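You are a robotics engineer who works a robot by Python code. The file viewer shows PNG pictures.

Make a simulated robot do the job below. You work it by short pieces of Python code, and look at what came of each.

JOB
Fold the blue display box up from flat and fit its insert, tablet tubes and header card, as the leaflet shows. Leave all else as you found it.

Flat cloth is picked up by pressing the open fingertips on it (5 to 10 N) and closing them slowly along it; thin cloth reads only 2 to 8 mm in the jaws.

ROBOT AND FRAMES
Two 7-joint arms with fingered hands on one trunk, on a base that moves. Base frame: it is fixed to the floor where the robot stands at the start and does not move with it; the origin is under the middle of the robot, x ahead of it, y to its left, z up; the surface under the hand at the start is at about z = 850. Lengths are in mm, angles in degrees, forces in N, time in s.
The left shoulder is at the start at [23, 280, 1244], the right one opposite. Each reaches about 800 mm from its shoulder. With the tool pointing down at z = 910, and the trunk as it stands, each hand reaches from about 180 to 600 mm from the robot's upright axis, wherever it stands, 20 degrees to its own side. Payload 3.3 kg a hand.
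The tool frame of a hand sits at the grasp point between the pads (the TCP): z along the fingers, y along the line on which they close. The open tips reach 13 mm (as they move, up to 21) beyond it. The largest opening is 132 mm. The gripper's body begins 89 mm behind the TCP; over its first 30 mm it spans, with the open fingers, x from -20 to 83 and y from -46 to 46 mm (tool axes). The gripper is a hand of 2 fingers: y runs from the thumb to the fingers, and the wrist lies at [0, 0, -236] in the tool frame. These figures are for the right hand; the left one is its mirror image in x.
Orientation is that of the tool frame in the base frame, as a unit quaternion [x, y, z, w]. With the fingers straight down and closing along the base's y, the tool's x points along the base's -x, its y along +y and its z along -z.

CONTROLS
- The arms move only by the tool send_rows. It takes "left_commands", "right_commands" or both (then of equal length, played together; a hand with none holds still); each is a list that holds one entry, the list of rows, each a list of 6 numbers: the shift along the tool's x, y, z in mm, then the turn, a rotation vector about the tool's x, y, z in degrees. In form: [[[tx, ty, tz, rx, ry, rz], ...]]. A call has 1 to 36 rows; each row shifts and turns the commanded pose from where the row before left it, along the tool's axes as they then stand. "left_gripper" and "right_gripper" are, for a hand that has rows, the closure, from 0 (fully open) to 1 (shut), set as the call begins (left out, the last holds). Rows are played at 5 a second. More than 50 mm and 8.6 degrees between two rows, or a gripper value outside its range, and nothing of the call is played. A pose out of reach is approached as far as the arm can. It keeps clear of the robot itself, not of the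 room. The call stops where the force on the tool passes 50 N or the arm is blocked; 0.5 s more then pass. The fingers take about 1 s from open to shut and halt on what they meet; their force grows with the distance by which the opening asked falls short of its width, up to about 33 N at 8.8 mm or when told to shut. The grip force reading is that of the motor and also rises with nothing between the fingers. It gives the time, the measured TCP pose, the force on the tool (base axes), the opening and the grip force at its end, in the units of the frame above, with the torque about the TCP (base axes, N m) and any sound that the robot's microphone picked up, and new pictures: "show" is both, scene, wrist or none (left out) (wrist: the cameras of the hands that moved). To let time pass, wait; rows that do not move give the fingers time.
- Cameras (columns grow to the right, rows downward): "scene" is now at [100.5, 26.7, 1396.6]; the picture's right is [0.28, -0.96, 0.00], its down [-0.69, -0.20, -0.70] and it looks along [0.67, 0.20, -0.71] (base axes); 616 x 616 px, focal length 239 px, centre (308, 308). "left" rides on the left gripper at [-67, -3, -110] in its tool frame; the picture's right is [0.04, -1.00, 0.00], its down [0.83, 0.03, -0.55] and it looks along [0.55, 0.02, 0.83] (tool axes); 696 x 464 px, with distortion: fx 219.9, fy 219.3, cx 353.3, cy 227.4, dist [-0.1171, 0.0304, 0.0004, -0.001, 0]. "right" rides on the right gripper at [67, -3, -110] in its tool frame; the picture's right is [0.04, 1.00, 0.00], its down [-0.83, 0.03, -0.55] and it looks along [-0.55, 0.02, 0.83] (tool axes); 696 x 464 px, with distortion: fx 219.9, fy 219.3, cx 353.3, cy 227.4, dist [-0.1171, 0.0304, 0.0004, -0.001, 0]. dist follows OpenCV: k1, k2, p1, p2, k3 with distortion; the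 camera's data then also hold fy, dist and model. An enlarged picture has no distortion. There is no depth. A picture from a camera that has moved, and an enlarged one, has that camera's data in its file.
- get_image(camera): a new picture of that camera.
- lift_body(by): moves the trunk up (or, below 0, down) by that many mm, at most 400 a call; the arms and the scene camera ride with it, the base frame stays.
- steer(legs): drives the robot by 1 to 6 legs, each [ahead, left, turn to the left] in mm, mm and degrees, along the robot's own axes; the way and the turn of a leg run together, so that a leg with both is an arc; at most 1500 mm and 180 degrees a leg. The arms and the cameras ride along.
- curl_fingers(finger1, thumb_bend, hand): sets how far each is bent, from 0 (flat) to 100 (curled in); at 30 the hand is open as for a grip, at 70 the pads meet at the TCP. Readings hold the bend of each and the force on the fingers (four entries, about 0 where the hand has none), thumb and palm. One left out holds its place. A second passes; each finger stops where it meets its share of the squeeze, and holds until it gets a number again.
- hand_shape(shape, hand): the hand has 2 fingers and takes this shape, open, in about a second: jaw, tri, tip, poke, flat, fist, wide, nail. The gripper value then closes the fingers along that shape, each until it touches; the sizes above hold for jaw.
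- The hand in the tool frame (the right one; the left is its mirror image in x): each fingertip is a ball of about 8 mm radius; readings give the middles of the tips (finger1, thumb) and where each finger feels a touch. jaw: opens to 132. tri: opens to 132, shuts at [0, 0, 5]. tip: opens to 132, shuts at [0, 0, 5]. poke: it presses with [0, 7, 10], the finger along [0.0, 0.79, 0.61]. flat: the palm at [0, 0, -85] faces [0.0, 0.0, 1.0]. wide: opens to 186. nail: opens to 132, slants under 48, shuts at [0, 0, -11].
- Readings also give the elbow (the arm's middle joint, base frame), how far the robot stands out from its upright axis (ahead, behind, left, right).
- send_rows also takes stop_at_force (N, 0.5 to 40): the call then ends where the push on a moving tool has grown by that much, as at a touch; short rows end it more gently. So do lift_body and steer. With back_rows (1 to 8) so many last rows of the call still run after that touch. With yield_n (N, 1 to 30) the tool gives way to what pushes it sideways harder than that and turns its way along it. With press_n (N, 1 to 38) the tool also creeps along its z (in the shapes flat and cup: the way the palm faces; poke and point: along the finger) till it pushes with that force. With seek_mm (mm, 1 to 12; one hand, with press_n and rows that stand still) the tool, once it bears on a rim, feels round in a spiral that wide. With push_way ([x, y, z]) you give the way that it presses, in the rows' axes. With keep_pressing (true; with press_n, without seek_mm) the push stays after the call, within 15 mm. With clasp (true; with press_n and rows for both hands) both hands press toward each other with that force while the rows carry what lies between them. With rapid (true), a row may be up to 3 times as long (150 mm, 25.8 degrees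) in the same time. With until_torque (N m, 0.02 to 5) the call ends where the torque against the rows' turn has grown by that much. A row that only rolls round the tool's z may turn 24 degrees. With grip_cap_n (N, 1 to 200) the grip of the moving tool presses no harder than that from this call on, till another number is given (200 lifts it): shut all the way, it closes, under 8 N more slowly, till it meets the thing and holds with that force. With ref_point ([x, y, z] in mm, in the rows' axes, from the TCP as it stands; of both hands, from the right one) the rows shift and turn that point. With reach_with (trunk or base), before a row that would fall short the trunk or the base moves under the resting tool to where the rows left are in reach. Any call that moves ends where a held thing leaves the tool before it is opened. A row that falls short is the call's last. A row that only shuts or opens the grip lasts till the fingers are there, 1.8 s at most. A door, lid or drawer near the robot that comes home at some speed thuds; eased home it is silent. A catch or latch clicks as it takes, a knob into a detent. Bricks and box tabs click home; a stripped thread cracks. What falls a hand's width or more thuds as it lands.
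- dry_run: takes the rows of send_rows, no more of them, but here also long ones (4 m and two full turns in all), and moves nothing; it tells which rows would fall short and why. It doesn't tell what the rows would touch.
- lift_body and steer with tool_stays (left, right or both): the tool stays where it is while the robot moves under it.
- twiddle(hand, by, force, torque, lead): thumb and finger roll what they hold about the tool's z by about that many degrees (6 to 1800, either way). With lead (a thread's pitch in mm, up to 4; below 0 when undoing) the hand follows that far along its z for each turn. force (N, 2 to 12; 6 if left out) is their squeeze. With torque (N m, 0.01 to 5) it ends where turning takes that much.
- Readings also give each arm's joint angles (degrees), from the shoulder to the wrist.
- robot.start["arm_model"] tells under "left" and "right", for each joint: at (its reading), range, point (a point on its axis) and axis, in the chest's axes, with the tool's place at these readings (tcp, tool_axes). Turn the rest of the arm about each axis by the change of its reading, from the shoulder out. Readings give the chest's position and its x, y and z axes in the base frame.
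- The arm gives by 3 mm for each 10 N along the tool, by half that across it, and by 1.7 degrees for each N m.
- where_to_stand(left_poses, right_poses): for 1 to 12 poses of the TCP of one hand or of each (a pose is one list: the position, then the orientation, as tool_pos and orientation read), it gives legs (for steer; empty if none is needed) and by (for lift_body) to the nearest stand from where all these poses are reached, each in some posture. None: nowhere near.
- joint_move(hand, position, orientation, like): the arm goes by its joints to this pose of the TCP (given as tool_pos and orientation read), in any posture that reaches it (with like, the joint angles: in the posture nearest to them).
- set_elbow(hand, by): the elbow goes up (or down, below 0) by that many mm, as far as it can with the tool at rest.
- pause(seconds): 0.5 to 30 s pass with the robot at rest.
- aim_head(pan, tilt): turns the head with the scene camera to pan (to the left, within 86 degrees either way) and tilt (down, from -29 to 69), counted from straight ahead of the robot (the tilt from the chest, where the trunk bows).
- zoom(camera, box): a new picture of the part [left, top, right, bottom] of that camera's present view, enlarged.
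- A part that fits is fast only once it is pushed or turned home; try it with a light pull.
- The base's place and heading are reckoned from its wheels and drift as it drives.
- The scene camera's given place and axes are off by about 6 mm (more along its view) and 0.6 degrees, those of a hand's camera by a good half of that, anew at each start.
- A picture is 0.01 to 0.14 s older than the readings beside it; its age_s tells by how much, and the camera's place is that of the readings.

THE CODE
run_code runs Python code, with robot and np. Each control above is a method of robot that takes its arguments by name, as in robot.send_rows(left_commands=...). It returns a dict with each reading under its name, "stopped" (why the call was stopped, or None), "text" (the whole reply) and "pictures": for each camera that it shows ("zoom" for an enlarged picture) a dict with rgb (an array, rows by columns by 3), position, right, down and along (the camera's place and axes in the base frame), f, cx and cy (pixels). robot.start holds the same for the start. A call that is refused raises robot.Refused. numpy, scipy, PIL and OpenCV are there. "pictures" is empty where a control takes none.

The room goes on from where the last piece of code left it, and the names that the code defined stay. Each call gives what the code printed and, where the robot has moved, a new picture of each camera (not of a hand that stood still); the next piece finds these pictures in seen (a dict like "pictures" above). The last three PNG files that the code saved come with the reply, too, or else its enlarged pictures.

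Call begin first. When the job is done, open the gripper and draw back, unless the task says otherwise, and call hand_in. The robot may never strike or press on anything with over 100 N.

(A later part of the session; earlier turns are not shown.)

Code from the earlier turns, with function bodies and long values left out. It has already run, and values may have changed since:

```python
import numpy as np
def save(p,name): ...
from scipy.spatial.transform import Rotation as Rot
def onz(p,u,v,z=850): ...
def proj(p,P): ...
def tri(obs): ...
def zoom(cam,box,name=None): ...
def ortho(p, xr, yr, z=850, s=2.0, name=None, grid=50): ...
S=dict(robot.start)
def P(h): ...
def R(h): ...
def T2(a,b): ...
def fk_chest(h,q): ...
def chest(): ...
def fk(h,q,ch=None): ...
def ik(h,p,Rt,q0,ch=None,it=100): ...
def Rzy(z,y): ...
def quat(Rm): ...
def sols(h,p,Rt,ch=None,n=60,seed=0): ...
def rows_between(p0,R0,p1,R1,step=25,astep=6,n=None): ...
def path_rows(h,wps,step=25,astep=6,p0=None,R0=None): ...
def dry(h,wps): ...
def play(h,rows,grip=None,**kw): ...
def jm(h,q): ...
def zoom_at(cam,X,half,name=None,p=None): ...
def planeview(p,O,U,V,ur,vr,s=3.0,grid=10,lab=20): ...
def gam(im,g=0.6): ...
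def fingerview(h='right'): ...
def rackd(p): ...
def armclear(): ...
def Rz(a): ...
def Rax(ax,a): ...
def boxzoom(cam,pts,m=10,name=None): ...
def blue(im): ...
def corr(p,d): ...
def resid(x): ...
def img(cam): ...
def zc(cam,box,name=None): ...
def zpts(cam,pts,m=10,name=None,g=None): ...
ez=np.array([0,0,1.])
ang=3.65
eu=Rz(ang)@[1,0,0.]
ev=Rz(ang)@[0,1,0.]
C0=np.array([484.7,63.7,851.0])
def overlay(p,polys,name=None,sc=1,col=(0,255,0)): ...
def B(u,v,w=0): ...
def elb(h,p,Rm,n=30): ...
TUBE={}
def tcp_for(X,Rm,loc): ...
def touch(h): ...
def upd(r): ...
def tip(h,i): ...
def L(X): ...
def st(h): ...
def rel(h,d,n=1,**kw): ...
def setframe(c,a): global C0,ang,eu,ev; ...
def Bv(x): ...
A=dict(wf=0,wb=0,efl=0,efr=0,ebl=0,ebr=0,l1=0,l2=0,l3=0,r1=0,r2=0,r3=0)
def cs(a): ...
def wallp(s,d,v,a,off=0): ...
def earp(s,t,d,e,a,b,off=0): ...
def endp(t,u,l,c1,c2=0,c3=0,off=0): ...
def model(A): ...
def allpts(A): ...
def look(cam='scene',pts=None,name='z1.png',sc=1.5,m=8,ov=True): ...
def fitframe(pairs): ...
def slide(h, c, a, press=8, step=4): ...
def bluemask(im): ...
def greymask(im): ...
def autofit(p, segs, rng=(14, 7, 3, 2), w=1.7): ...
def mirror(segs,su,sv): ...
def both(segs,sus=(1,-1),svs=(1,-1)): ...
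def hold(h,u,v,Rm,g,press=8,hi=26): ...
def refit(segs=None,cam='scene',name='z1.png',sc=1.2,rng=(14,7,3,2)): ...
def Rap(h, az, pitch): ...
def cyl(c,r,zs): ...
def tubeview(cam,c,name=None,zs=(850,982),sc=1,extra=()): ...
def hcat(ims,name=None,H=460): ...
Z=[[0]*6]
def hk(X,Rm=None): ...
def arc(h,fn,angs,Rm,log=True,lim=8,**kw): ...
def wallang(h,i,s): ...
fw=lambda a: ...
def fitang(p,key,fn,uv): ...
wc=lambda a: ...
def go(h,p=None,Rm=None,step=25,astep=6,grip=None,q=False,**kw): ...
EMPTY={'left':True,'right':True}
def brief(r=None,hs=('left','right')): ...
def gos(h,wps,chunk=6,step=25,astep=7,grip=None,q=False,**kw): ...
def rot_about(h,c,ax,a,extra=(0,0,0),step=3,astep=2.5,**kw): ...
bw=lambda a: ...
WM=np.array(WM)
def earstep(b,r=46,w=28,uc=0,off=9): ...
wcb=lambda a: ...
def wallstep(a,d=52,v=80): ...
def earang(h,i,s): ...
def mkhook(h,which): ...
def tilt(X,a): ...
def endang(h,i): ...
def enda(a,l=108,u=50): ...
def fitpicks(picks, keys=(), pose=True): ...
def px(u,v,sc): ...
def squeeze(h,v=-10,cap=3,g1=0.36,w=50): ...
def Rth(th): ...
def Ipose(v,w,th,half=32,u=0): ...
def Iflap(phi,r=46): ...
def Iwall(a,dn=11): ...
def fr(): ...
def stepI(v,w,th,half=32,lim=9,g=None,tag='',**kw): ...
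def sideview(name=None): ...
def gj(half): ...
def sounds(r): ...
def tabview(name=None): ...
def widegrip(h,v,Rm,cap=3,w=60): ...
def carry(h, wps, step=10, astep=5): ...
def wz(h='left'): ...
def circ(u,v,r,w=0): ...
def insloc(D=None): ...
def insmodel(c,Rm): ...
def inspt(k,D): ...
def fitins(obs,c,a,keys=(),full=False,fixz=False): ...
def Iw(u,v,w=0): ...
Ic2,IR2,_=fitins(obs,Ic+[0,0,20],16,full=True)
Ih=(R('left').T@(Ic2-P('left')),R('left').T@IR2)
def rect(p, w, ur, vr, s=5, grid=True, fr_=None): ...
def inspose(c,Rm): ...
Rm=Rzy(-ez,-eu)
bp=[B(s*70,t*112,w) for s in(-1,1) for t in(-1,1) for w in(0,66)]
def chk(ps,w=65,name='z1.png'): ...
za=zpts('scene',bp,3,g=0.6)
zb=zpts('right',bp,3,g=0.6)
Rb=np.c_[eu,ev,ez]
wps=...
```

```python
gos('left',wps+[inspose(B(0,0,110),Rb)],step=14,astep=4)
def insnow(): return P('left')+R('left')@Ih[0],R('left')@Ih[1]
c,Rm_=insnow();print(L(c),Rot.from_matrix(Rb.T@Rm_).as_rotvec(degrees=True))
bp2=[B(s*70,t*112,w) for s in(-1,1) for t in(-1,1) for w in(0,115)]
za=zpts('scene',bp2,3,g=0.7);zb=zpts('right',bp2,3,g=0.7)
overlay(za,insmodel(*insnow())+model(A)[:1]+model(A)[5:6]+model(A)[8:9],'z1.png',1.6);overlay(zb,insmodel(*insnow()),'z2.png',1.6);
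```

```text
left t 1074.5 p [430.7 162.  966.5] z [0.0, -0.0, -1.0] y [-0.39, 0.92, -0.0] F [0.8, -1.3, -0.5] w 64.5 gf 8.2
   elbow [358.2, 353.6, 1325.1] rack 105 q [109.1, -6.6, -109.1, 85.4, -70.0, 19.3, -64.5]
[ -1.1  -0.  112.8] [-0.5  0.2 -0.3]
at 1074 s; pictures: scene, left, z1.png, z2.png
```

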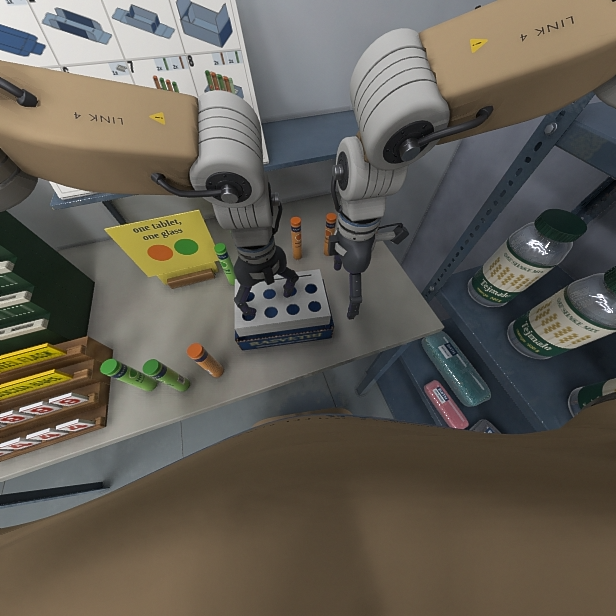

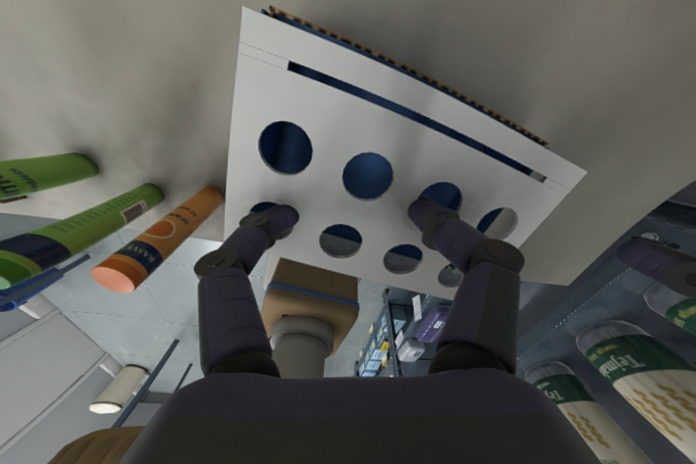

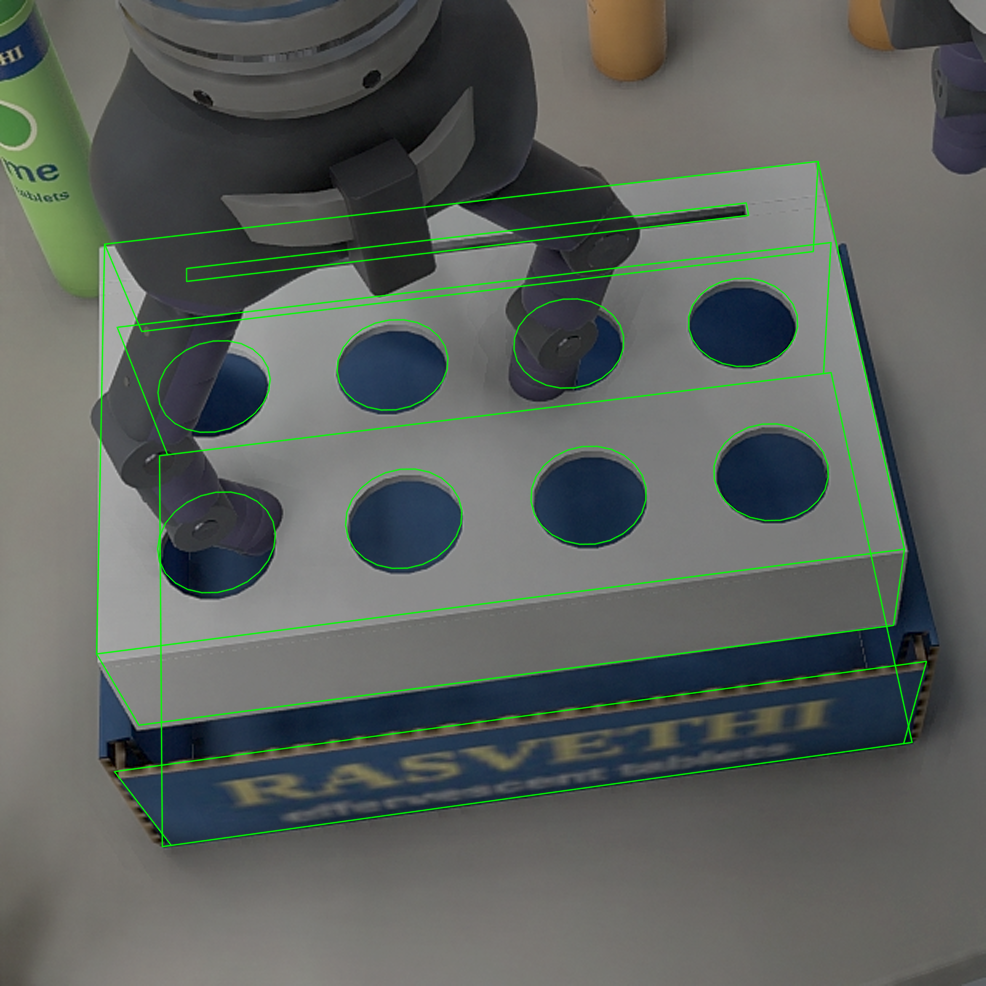

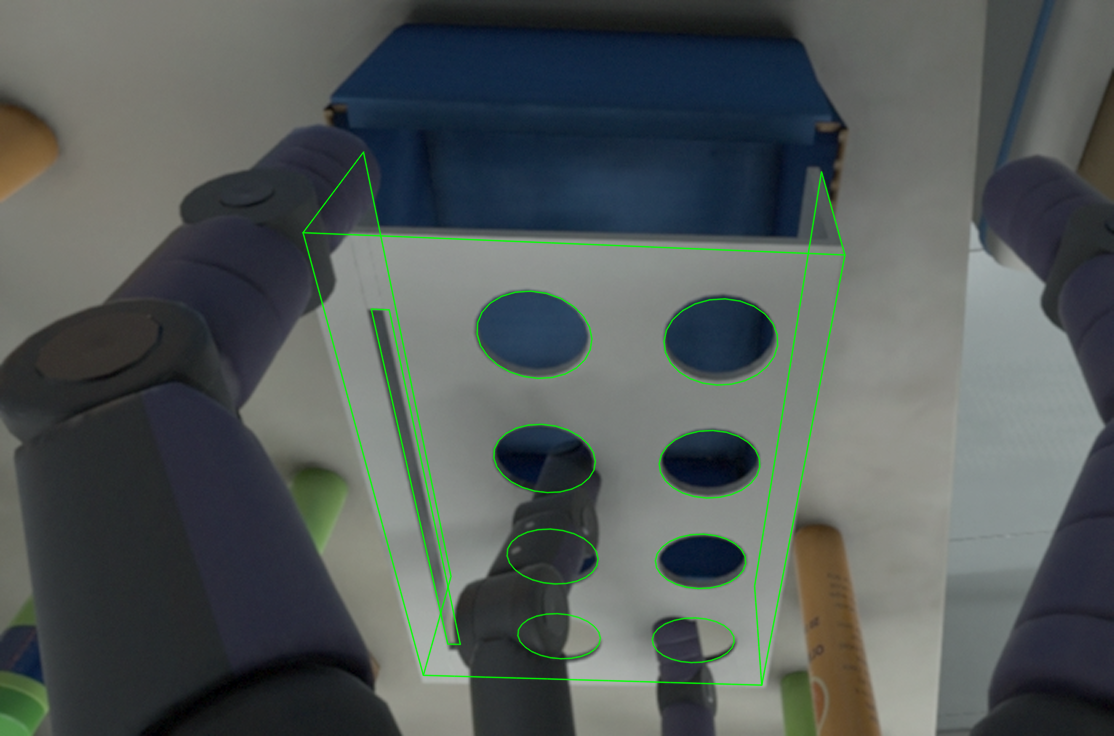

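```python
r=go('left',*inspose(B(0,0,92),Rb),step=3,stop_at_force=2);print(L(insnow()[0]))
if not r['stopped']:
    r=go('left',*inspose(B(0,0,46),Rb),step=4,stop_at_force=2);print(L(insnow()[0]))
if not r['stopped']:
    r=go('left',*inspose(B(0,0,36),Rb),step=1,stop_at_force=1.5);print(L(insnow()[0]))
sounds(r)
za=zpts('scene',bp2,3,g=0.7);zb=zpts('right',bp2,3,g=0.7)
overlay(za,insmodel(*insnow())[:1],'z1.png',1.4);overlay(zb,insmodel(*insnow())[:1],'z2.png',1.4);
```

```text
left t 1076.2 p [433.6 162.2 944.7] z [0.01, 0.01, -1.0] y [-0.4, 0.92, 0.0] F [0.1, -0.5, 0.6] w 64.5 gf 8.2
   elbow [362.2, 349.1, 1310.9] q [106.4, -7.8, -111.1, 83.8, -68.8, 17.1, -64.4]
[ 2.   0.3 90.9]
left t 1079.2 p [430.9 163.3 898.8] z [0.01, 0.01, -1.0] y [-0.4, 0.92, 0.01] F [0.4, 0.5, -0.9] w 64.5 gf 7.8
   elbow [362.8, 343.7, 1278.4] q [100.7, -8.9, -114.5, 81.9, -65.8, 12.6, -65.0]
[-0.7  1.4 44.9]
STOPPED: stopped in row 7 (left hand): the force on the tool changed by as much as was asked; the commanded pose now li
left t 1081.1 p [431.1 161.1 897.3] z [0.01, 0.01, -1.0] y [-0.4, 0.92, 0.0] F [-0.2, 0.1, 0.4] w 64.4 gf 8.1
   elbow [367.4, 338.2, 1280.3] q [100.2, -9.3, -114.9, 81.1, -65.5, 12.5, -65.4]
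[-0.5 -0.8 43.4]
at 1081 s; pictures: scene, left, z1.png, z2.png
```

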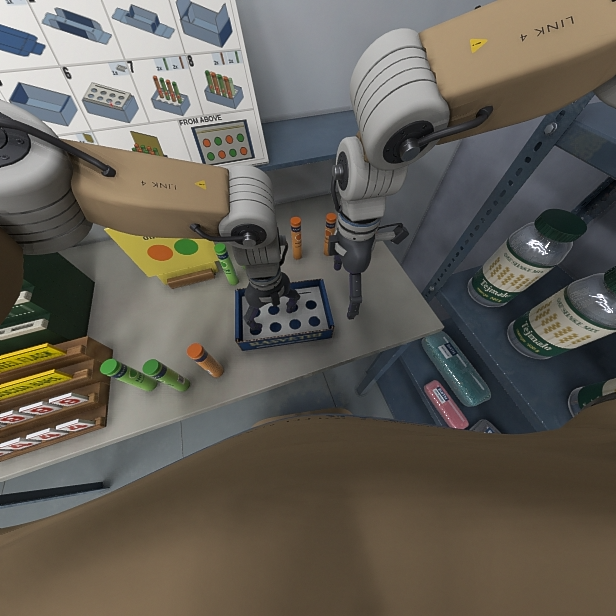

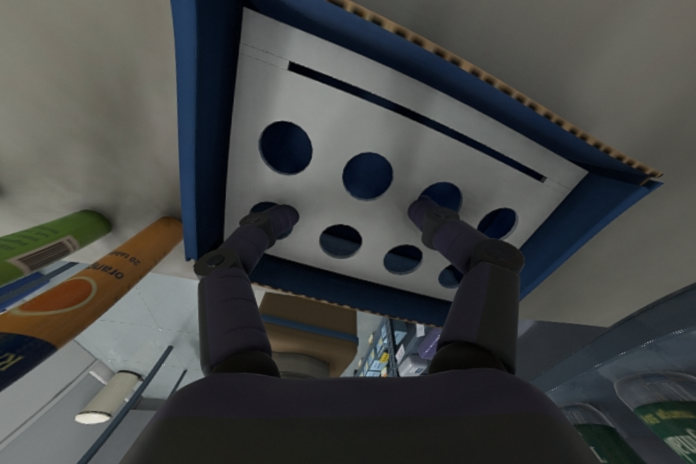

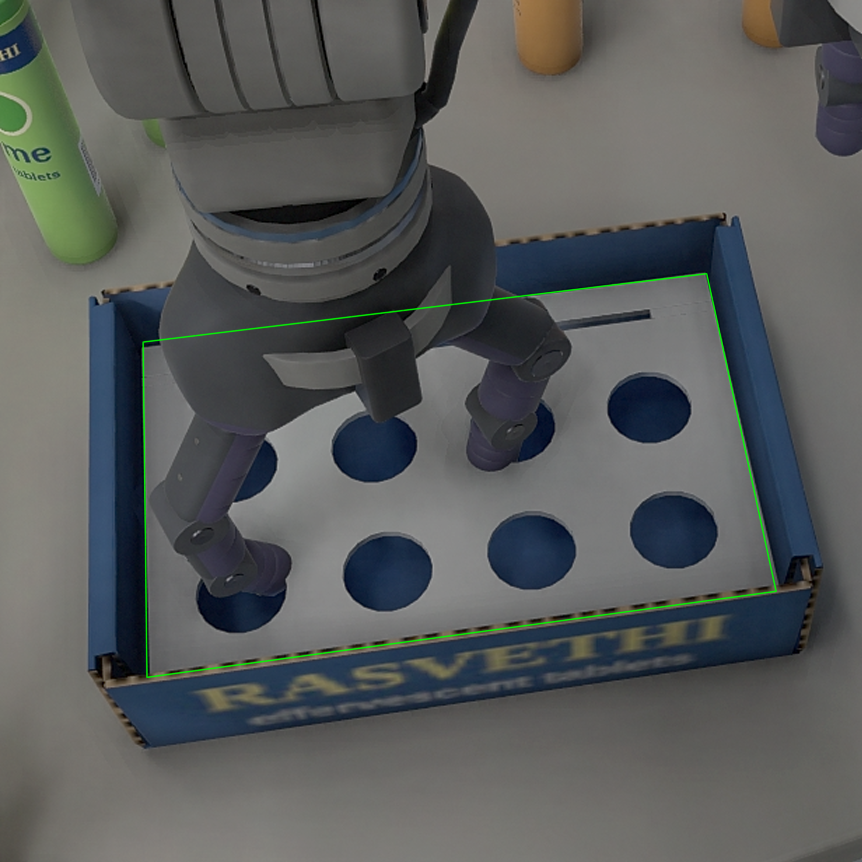

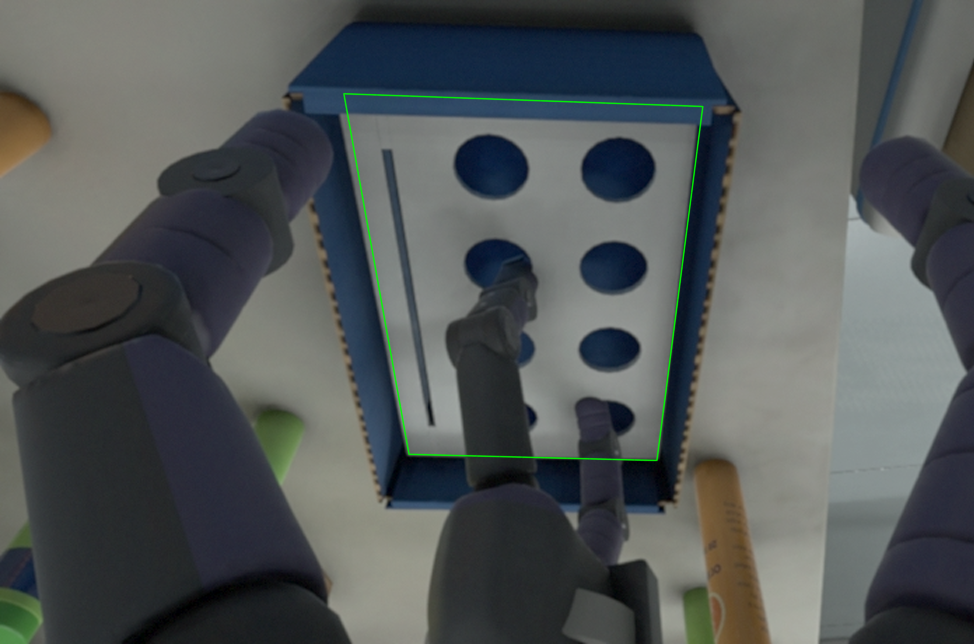

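```python
r=play('left',[[0,0,1,0,0,0]]*2+Z);print(L(insnow()[0]),S['left_force'])
EMPTY['left']=True
play('left',Z*2,0.62,grip_cap_n=3);st('left')
play('left',Z*4,0.42);st('left')
r=go('left',P('left')+[0,0,16],step=4,grip=0.42,grip_cap_n=200,q=True);st('left')
go('left',P('left')+[0,0,70],q=True)
gos('left',[(B(-20,110,190),Rzy(-ez,ev))],q=True)
za=zpts('scene',bp,3,g=0.7);zb=zpts('right',bp,3,g=0.7);zl=zpts('left',bp,3,g=0.7)
Ic=B(0,0,40.7);IR=Rb.copy()
overlay(za,insmodel(Ic,IR)[3:],'z1.png',1.5);overlay(zl,insmodel(Ic,IR)[3:],'z2.png',1.5);
```

```text
[-1.4 -0.8 42. ] [-0.1, -0.7, 5.0]
left tips [-30.9  59.5  39.5] [  2.5 -17.   38.7] F [-0.7  0.4  5.6] ff 5.5 5.1 touch [[0.1, 37.7, 5.1], [0.3, -35.8, 3.4]]
left tips [-31.6  62.5  37.8] [  5.8 -22.5  37.5] F [ 0.7  0.8 -0.4] ff 0.0 0.1 touch None
left tips [-32.8  63.7  54.8] [  4.6 -21.3  54.5] F [-0.  -0.4  0. ] ff 0.0 0.1 touch None
at 1088 s; pictures: scene, left, z1.png, z2.png
```

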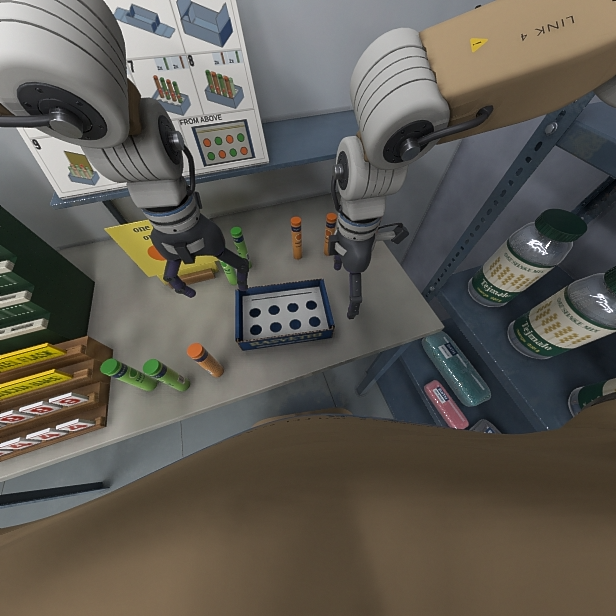

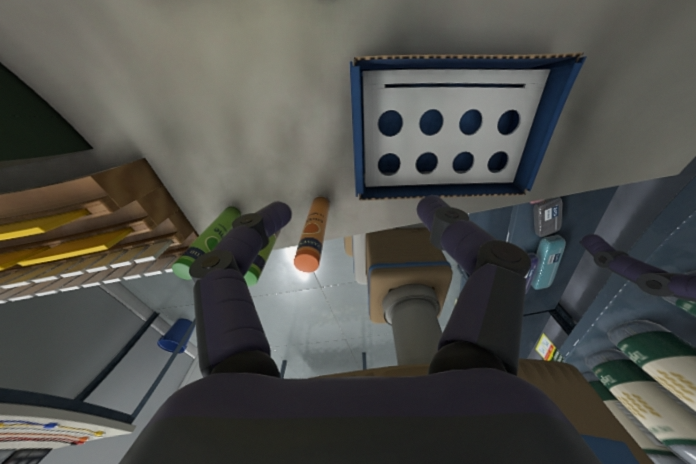

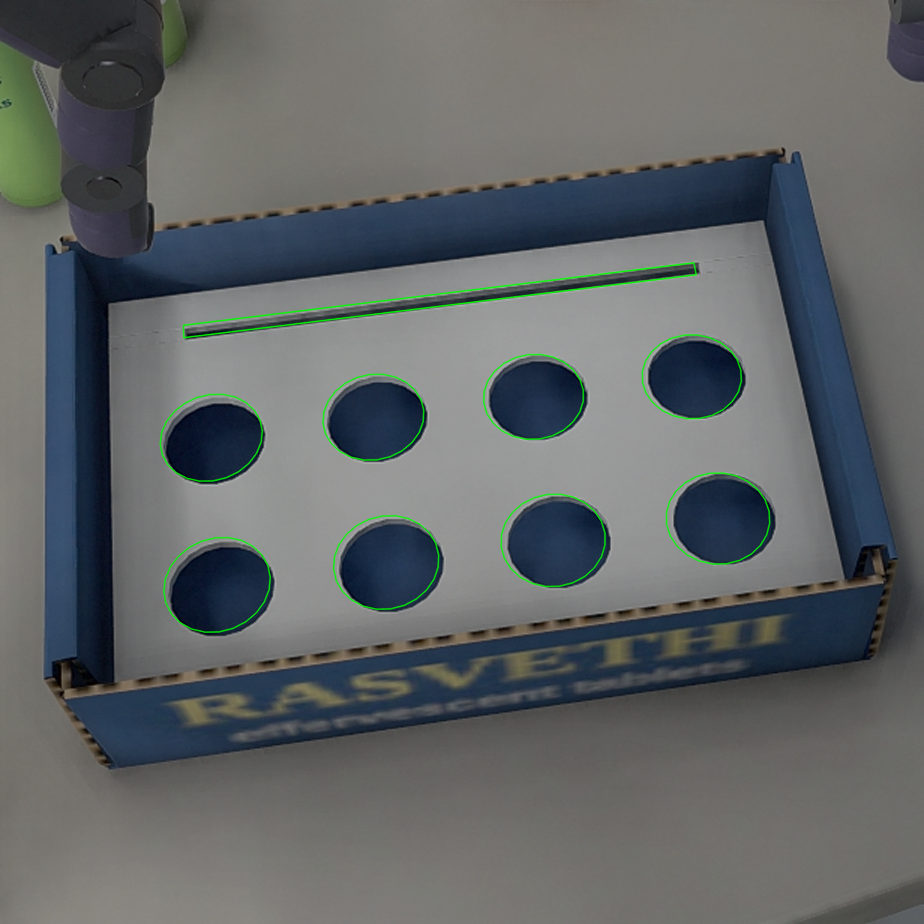

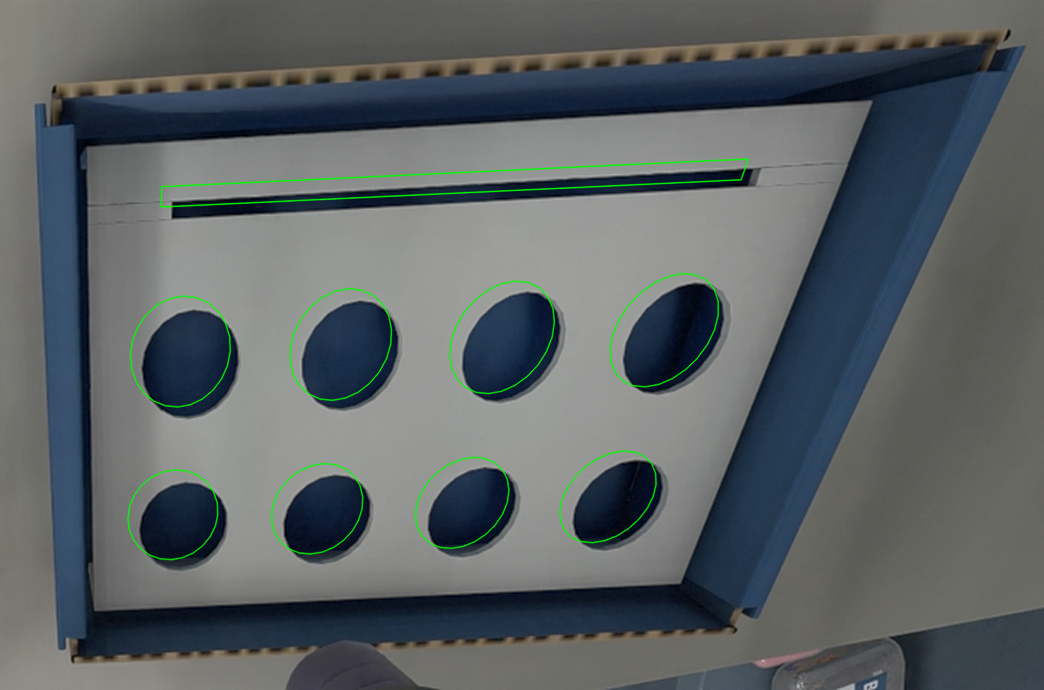

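```python
print(WM)
gos('left',[(B(-20,190,200),Rzy(-ez,ev))],q=True)
Rm=Rzy(-ez,-eu)
gos('right',[(B(0,-20,130),Rm)],chunk=3,q=True)
upd(robot.hand_shape(shape='wide',hand='right'));play('right',Z*4,0.1)
gos('right',[(B(-0.5,-20,60),Rm)],step=10,q=True);st('right')
def halfsp(h): return np.linalg.norm(tip(h,0)-tip(h,1))/2
for g in (0.16,0.2,0.23):
    play('right',Z*4,g,grip_cap_n=4);st('right');print(g,halfsp('right'))
```

```text
[[  0.  101.9 -13.7]
 [  0.1  87.4  -3. ]
 [  0.2  77.2   3.4]
 [  0.3  68.7   4.3]
 [  0.5  54.6   4.8]
 [  0.7  40.7   4.8]
 [  0.8  26.2   5.3]
 [  0.9  17.8   4.5]]
right tips [-90.3 -22.4  64.5] [ 92.6 -21.3  66.1] F [-0.2 -1.   0.3] ff 0.0 0.1 touch None
right tips [-85.7 -22.8  61.7] [ 87.4 -22.2  62.8] F [-0.9 -0.1  0.4] ff 0.0 0.0 touch None
0.16 86.55122760538988
right tips [-81.8 -22.1  58.4] [ 83.6 -21.9  59.2] F [ 0.3 -0.1  0.5] ff 0.0 0.0 touch None
0.2 82.70030229690822
right tips [-80.4 -20.5  56.5] [ 80.5 -21.7  57.5] F [0.8 1.  1.3] ff 2.3 2.8 touch [[-0.1, 73.4, -3.3], [0.3, -71.8, -2.5]]
0.23 80.45223738343144
at 1101 s; pictures: scene, right, left
```

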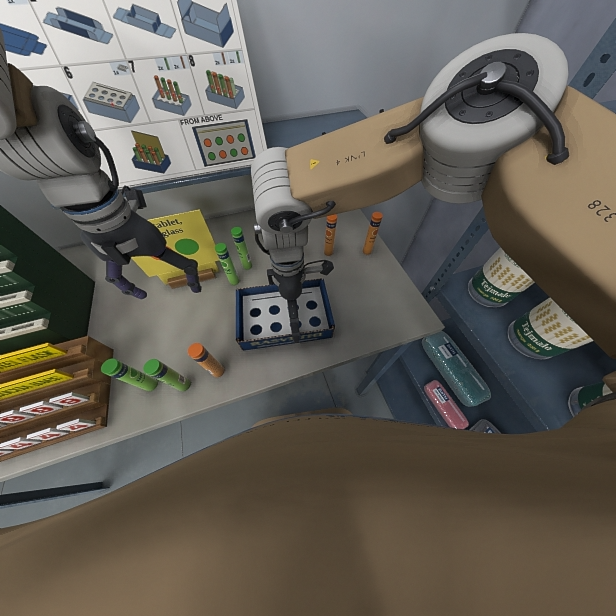

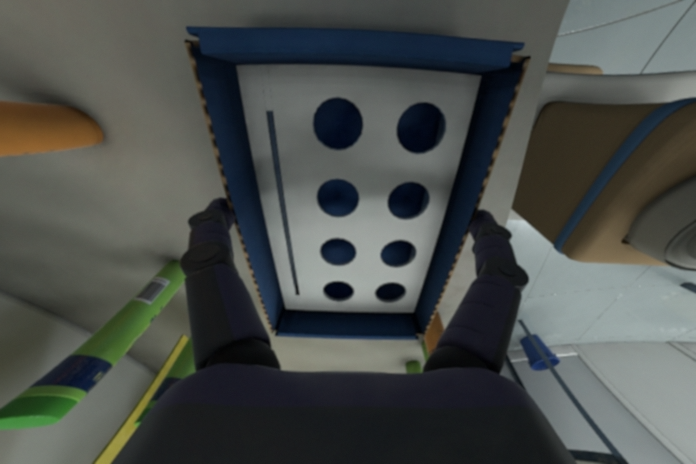

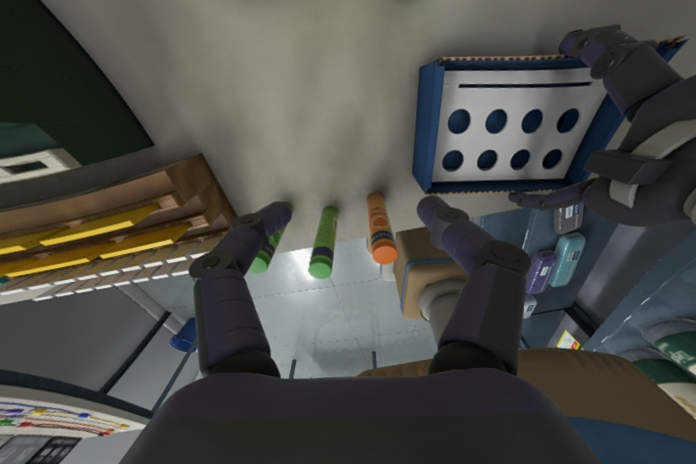

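```python
for g in (0.26,0.29,0.32,0.35):
    play('right',Z*4,g,grip_cap_n=4);st('right');hs=halfsp('right');print(g,hs)
    if hs<76.8:break
za=zpts('scene',bp,3,g=0.6);zb=zpts('right',bp,3,g=0.6);chk((za,zb))
```

```text
right tips [-80.5 -20.5  56.5] [ 80.4 -21.7  57.5] F [1.  0.7 1.5] ff 2.2 2.9 touch [[-0.6, 73.1, -4.5], [-0.1, -72.1, -2.3]]
0.26 80.45223738343144
right tips [-80.5 -20.5  57.1] [ 80.4 -21.7  57.5] F [1.  0.3 1.9] ff 2.5 3.0 touch [[-0.3, 73.2, -3.1], [-0.4, -71.8, -3.5]]
0.29 80.45223738343142
right tips [-80.6 -20.5  57. ] [ 80.  -20.8  58.1] F [ 0.6 -0.4  2. ] ff 2.5 2.9 touch [[-0.6, 73.4, -4.4], [-0.2, -72.2, -2.9]]
0.32 80.30090285918338
right tips [-80.6 -20.5  57. ] [ 80.  -20.8  58.1] F [0.5 0.4 2.6] ff 2.4 3.0 touch [[-0.4, 73.0, -3.5], [0.0, -72.0, -3.2]]
0.35 80.30090285918338
at 1105 s; pictures: scene, right, z1.png
```

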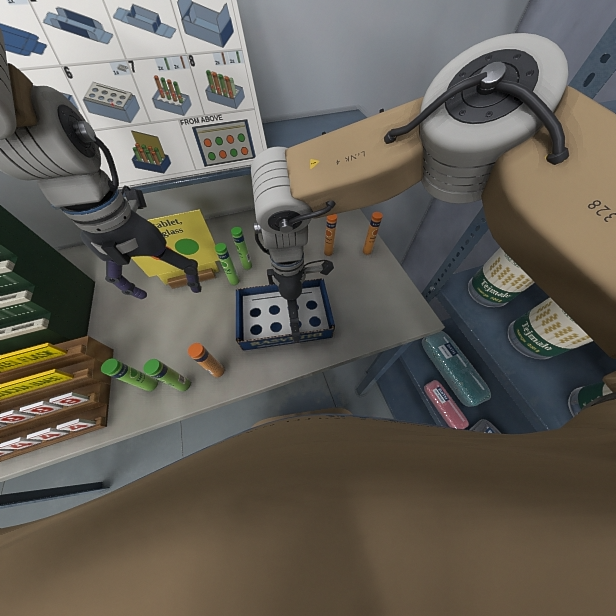

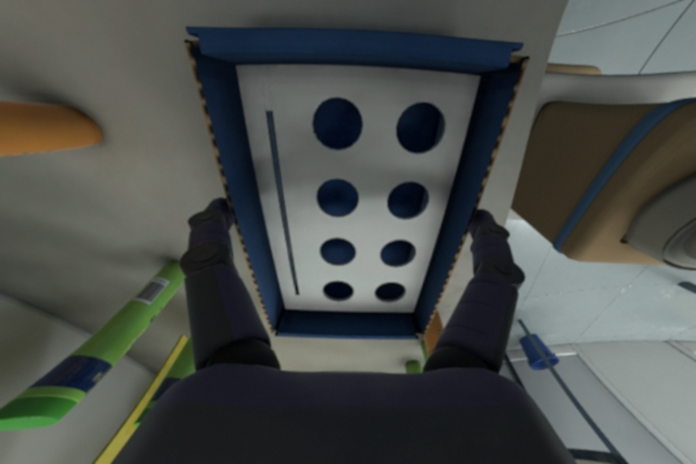

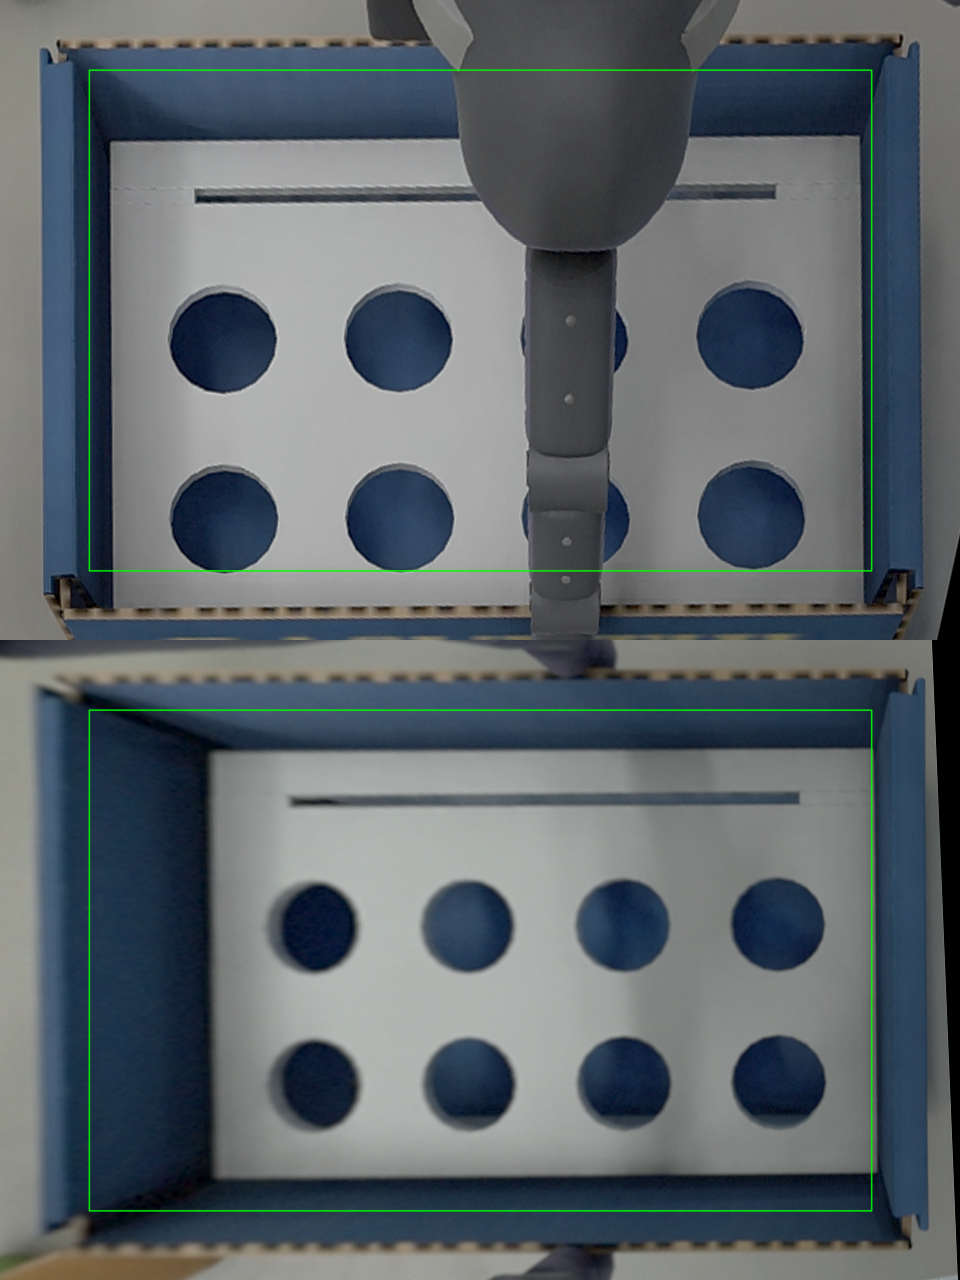

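```python
for g,c in ((0.29,5),(0.29,6),(0.31,6),(0.33,6)):
    play('right',Z*5,g,grip_cap_n=c);st('right');hs=halfsp('right');print(g,c,hs,S['right_finger_force'])
    if hs<77:break
za=zpts('scene',bp,3,g=0.6);zb=zpts('right',bp,3,g=0.6);chk((za,zb))
```

```text
right tips [-78.8 -20.5  56.7] [ 78.2 -21.6  57.4] F [ 0.1 -0.6  2.9] ff 3.1 3.8 touch [[0.2, 71.9, -3.8], [0.2, -71.4, -2.8]]
0.29 5 78.50194265112172 5.3
right tips [-76.1 -22.3  57.1] [ 76.2 -21.4  56.5] F [ 0.8 -1.   4.9] ff 3.5 4.3 touch [[-0.7, 69.6, -2.8], [-0.1, -68.5, -2.1]]
0.29 6 76.1545468110736 5.4
at 1108 s; pictures: scene, right, z1.png
```

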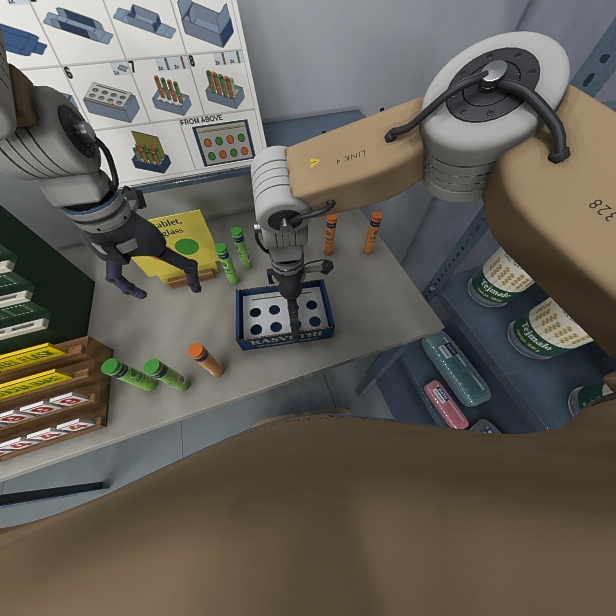

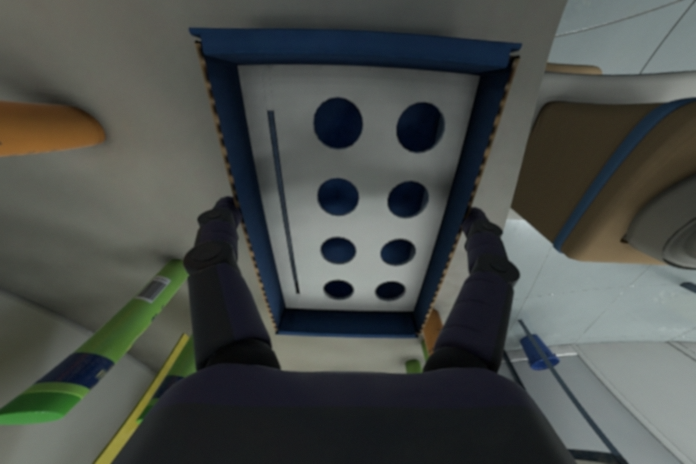

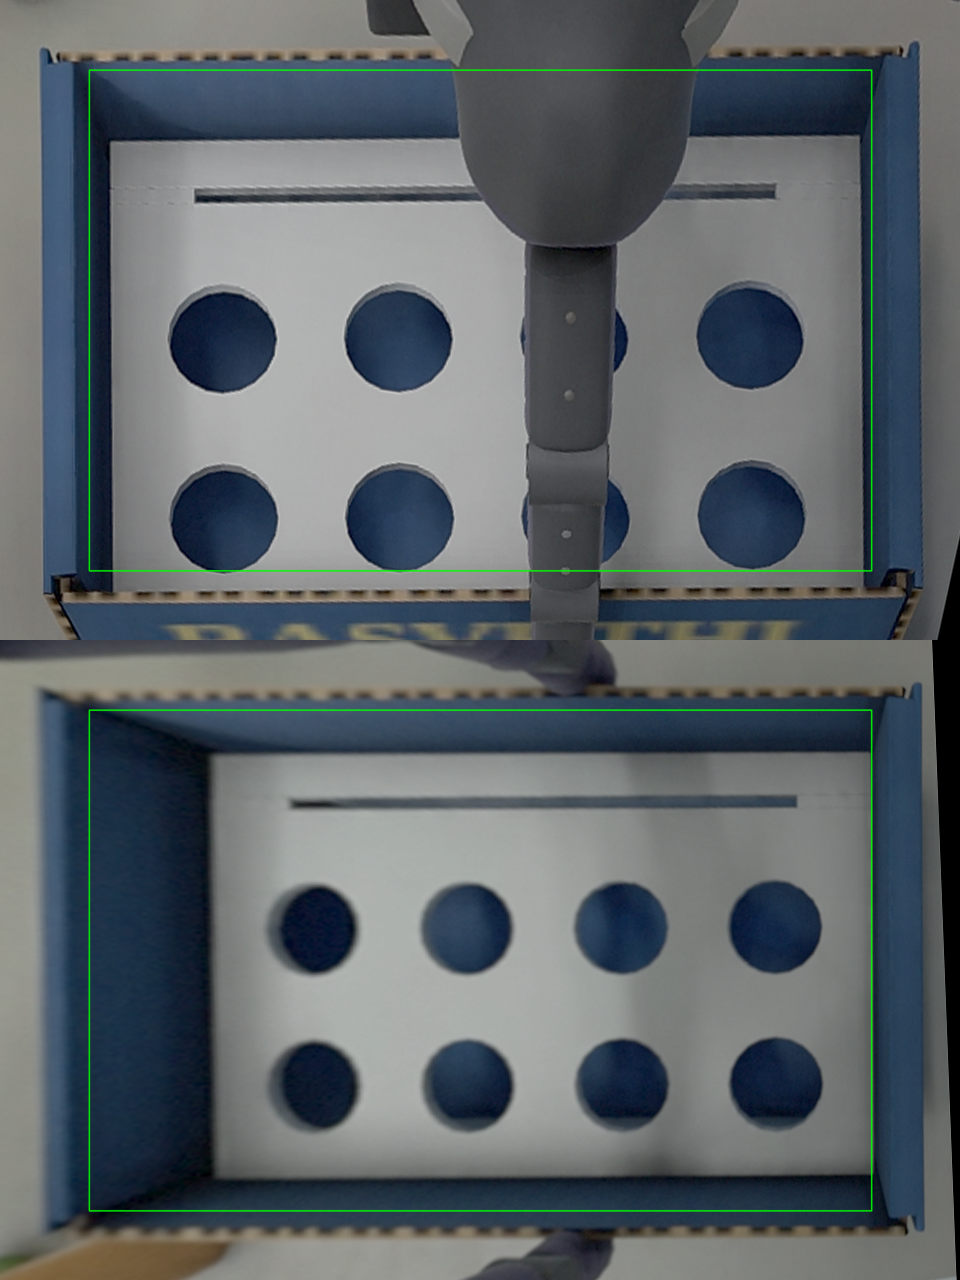

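```python
play('right',Z*5,0.31,grip_cap_n=6);st('right');print(halfsp('right'))
play('right',Z*3,0.22);play('right',Z*3,0.1,grip_cap_n=200)
go('right',P('right')+[0,0,70],step=10,q=True)
upd(robot.hand_shape(shape='jaw',hand='right'))
gos('right',[(np.r_[430,20,1000],Rm)],grip=0.1,chunk=2,astep=8)
za=zpts('scene',bp,3,g=0.6);zb=zpts('right',bp,3,g=0.6);chk((za,zb))
```

```text
right tips [-75.5 -22.   55.5] [ 75.5 -22.3  56.6] F [ 1.  -0.3  5.3] ff 2.1 3.2 touch [[0.1, 67.8, -2.0], [-0.4, -66.9, -2.3]]
75.50016556273236
right t 1118.2 p [ 431.1   21.1 1000.3] z [0.0, 0.0, -1.0] y [-1.0, 0.0, -0.0] F [-0.4, 0.7, 0.0] w 118.4 gf 0.0
   elbow [351.0, -165.4, 1364.6] rack 115 q [116.8, 9.4, -111.4, 101.9, -68.0, 21.2, 1.9]
at 1118 s; pictures: scene, right, z1.png
```

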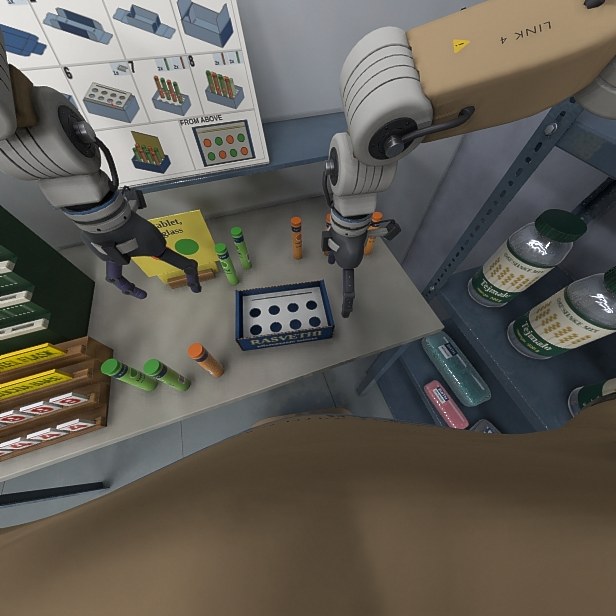

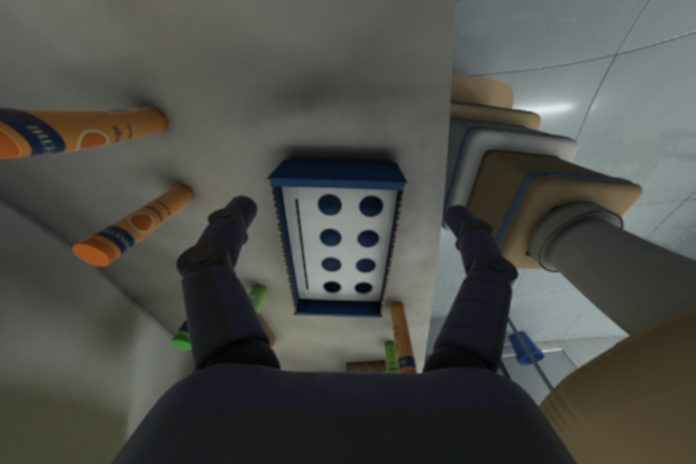

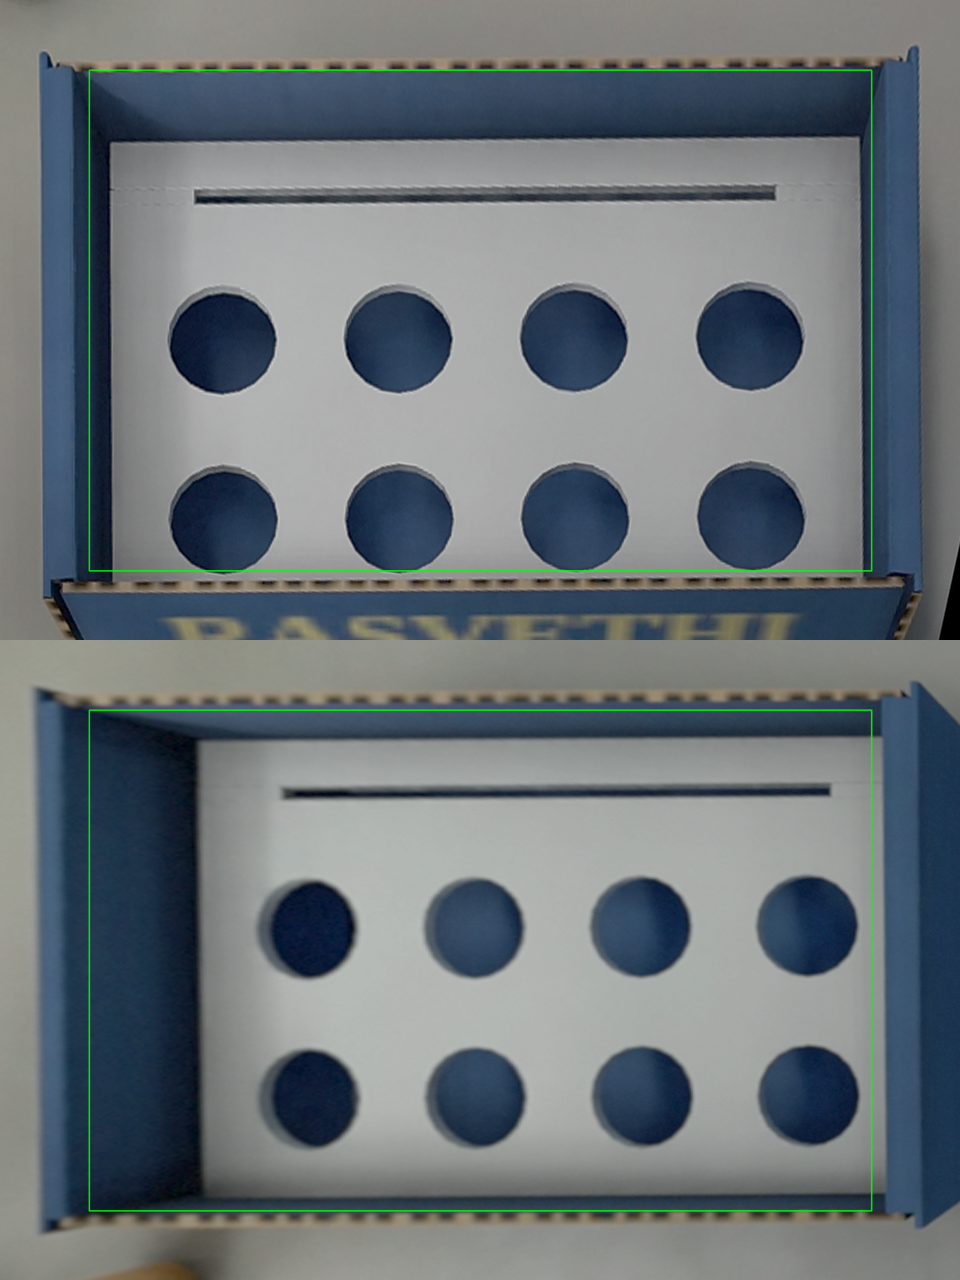

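```python
a=zc('scene',[175,105,275,175]);b=zc('scene',[125,25,255,115]);c=zc('scene',[45,115,185,195])
save(a,'z1.png');save(b,'z2.png');save(c,'z3.png')
print(TUBE)
```

```text
{'g1': array([590.5, 268. , 982.6]), 'o4': array([334.4, 303.1, 979.5]), 'g2': array([314.8, 376.3, 978.4]), 'g3': array([326.3, 448.4, 981.5]), 'g4': array([644.5, 231.7, 982.9]), 'o1': array([661.2,  81.3, 982. ]), 'o2': array([662.8, -13.4, 981.8]), 'o3': array([ 649.7, -133. ,  982.7])}
at 1118 s; pictures: z1.png, z2.png, z3.png
```

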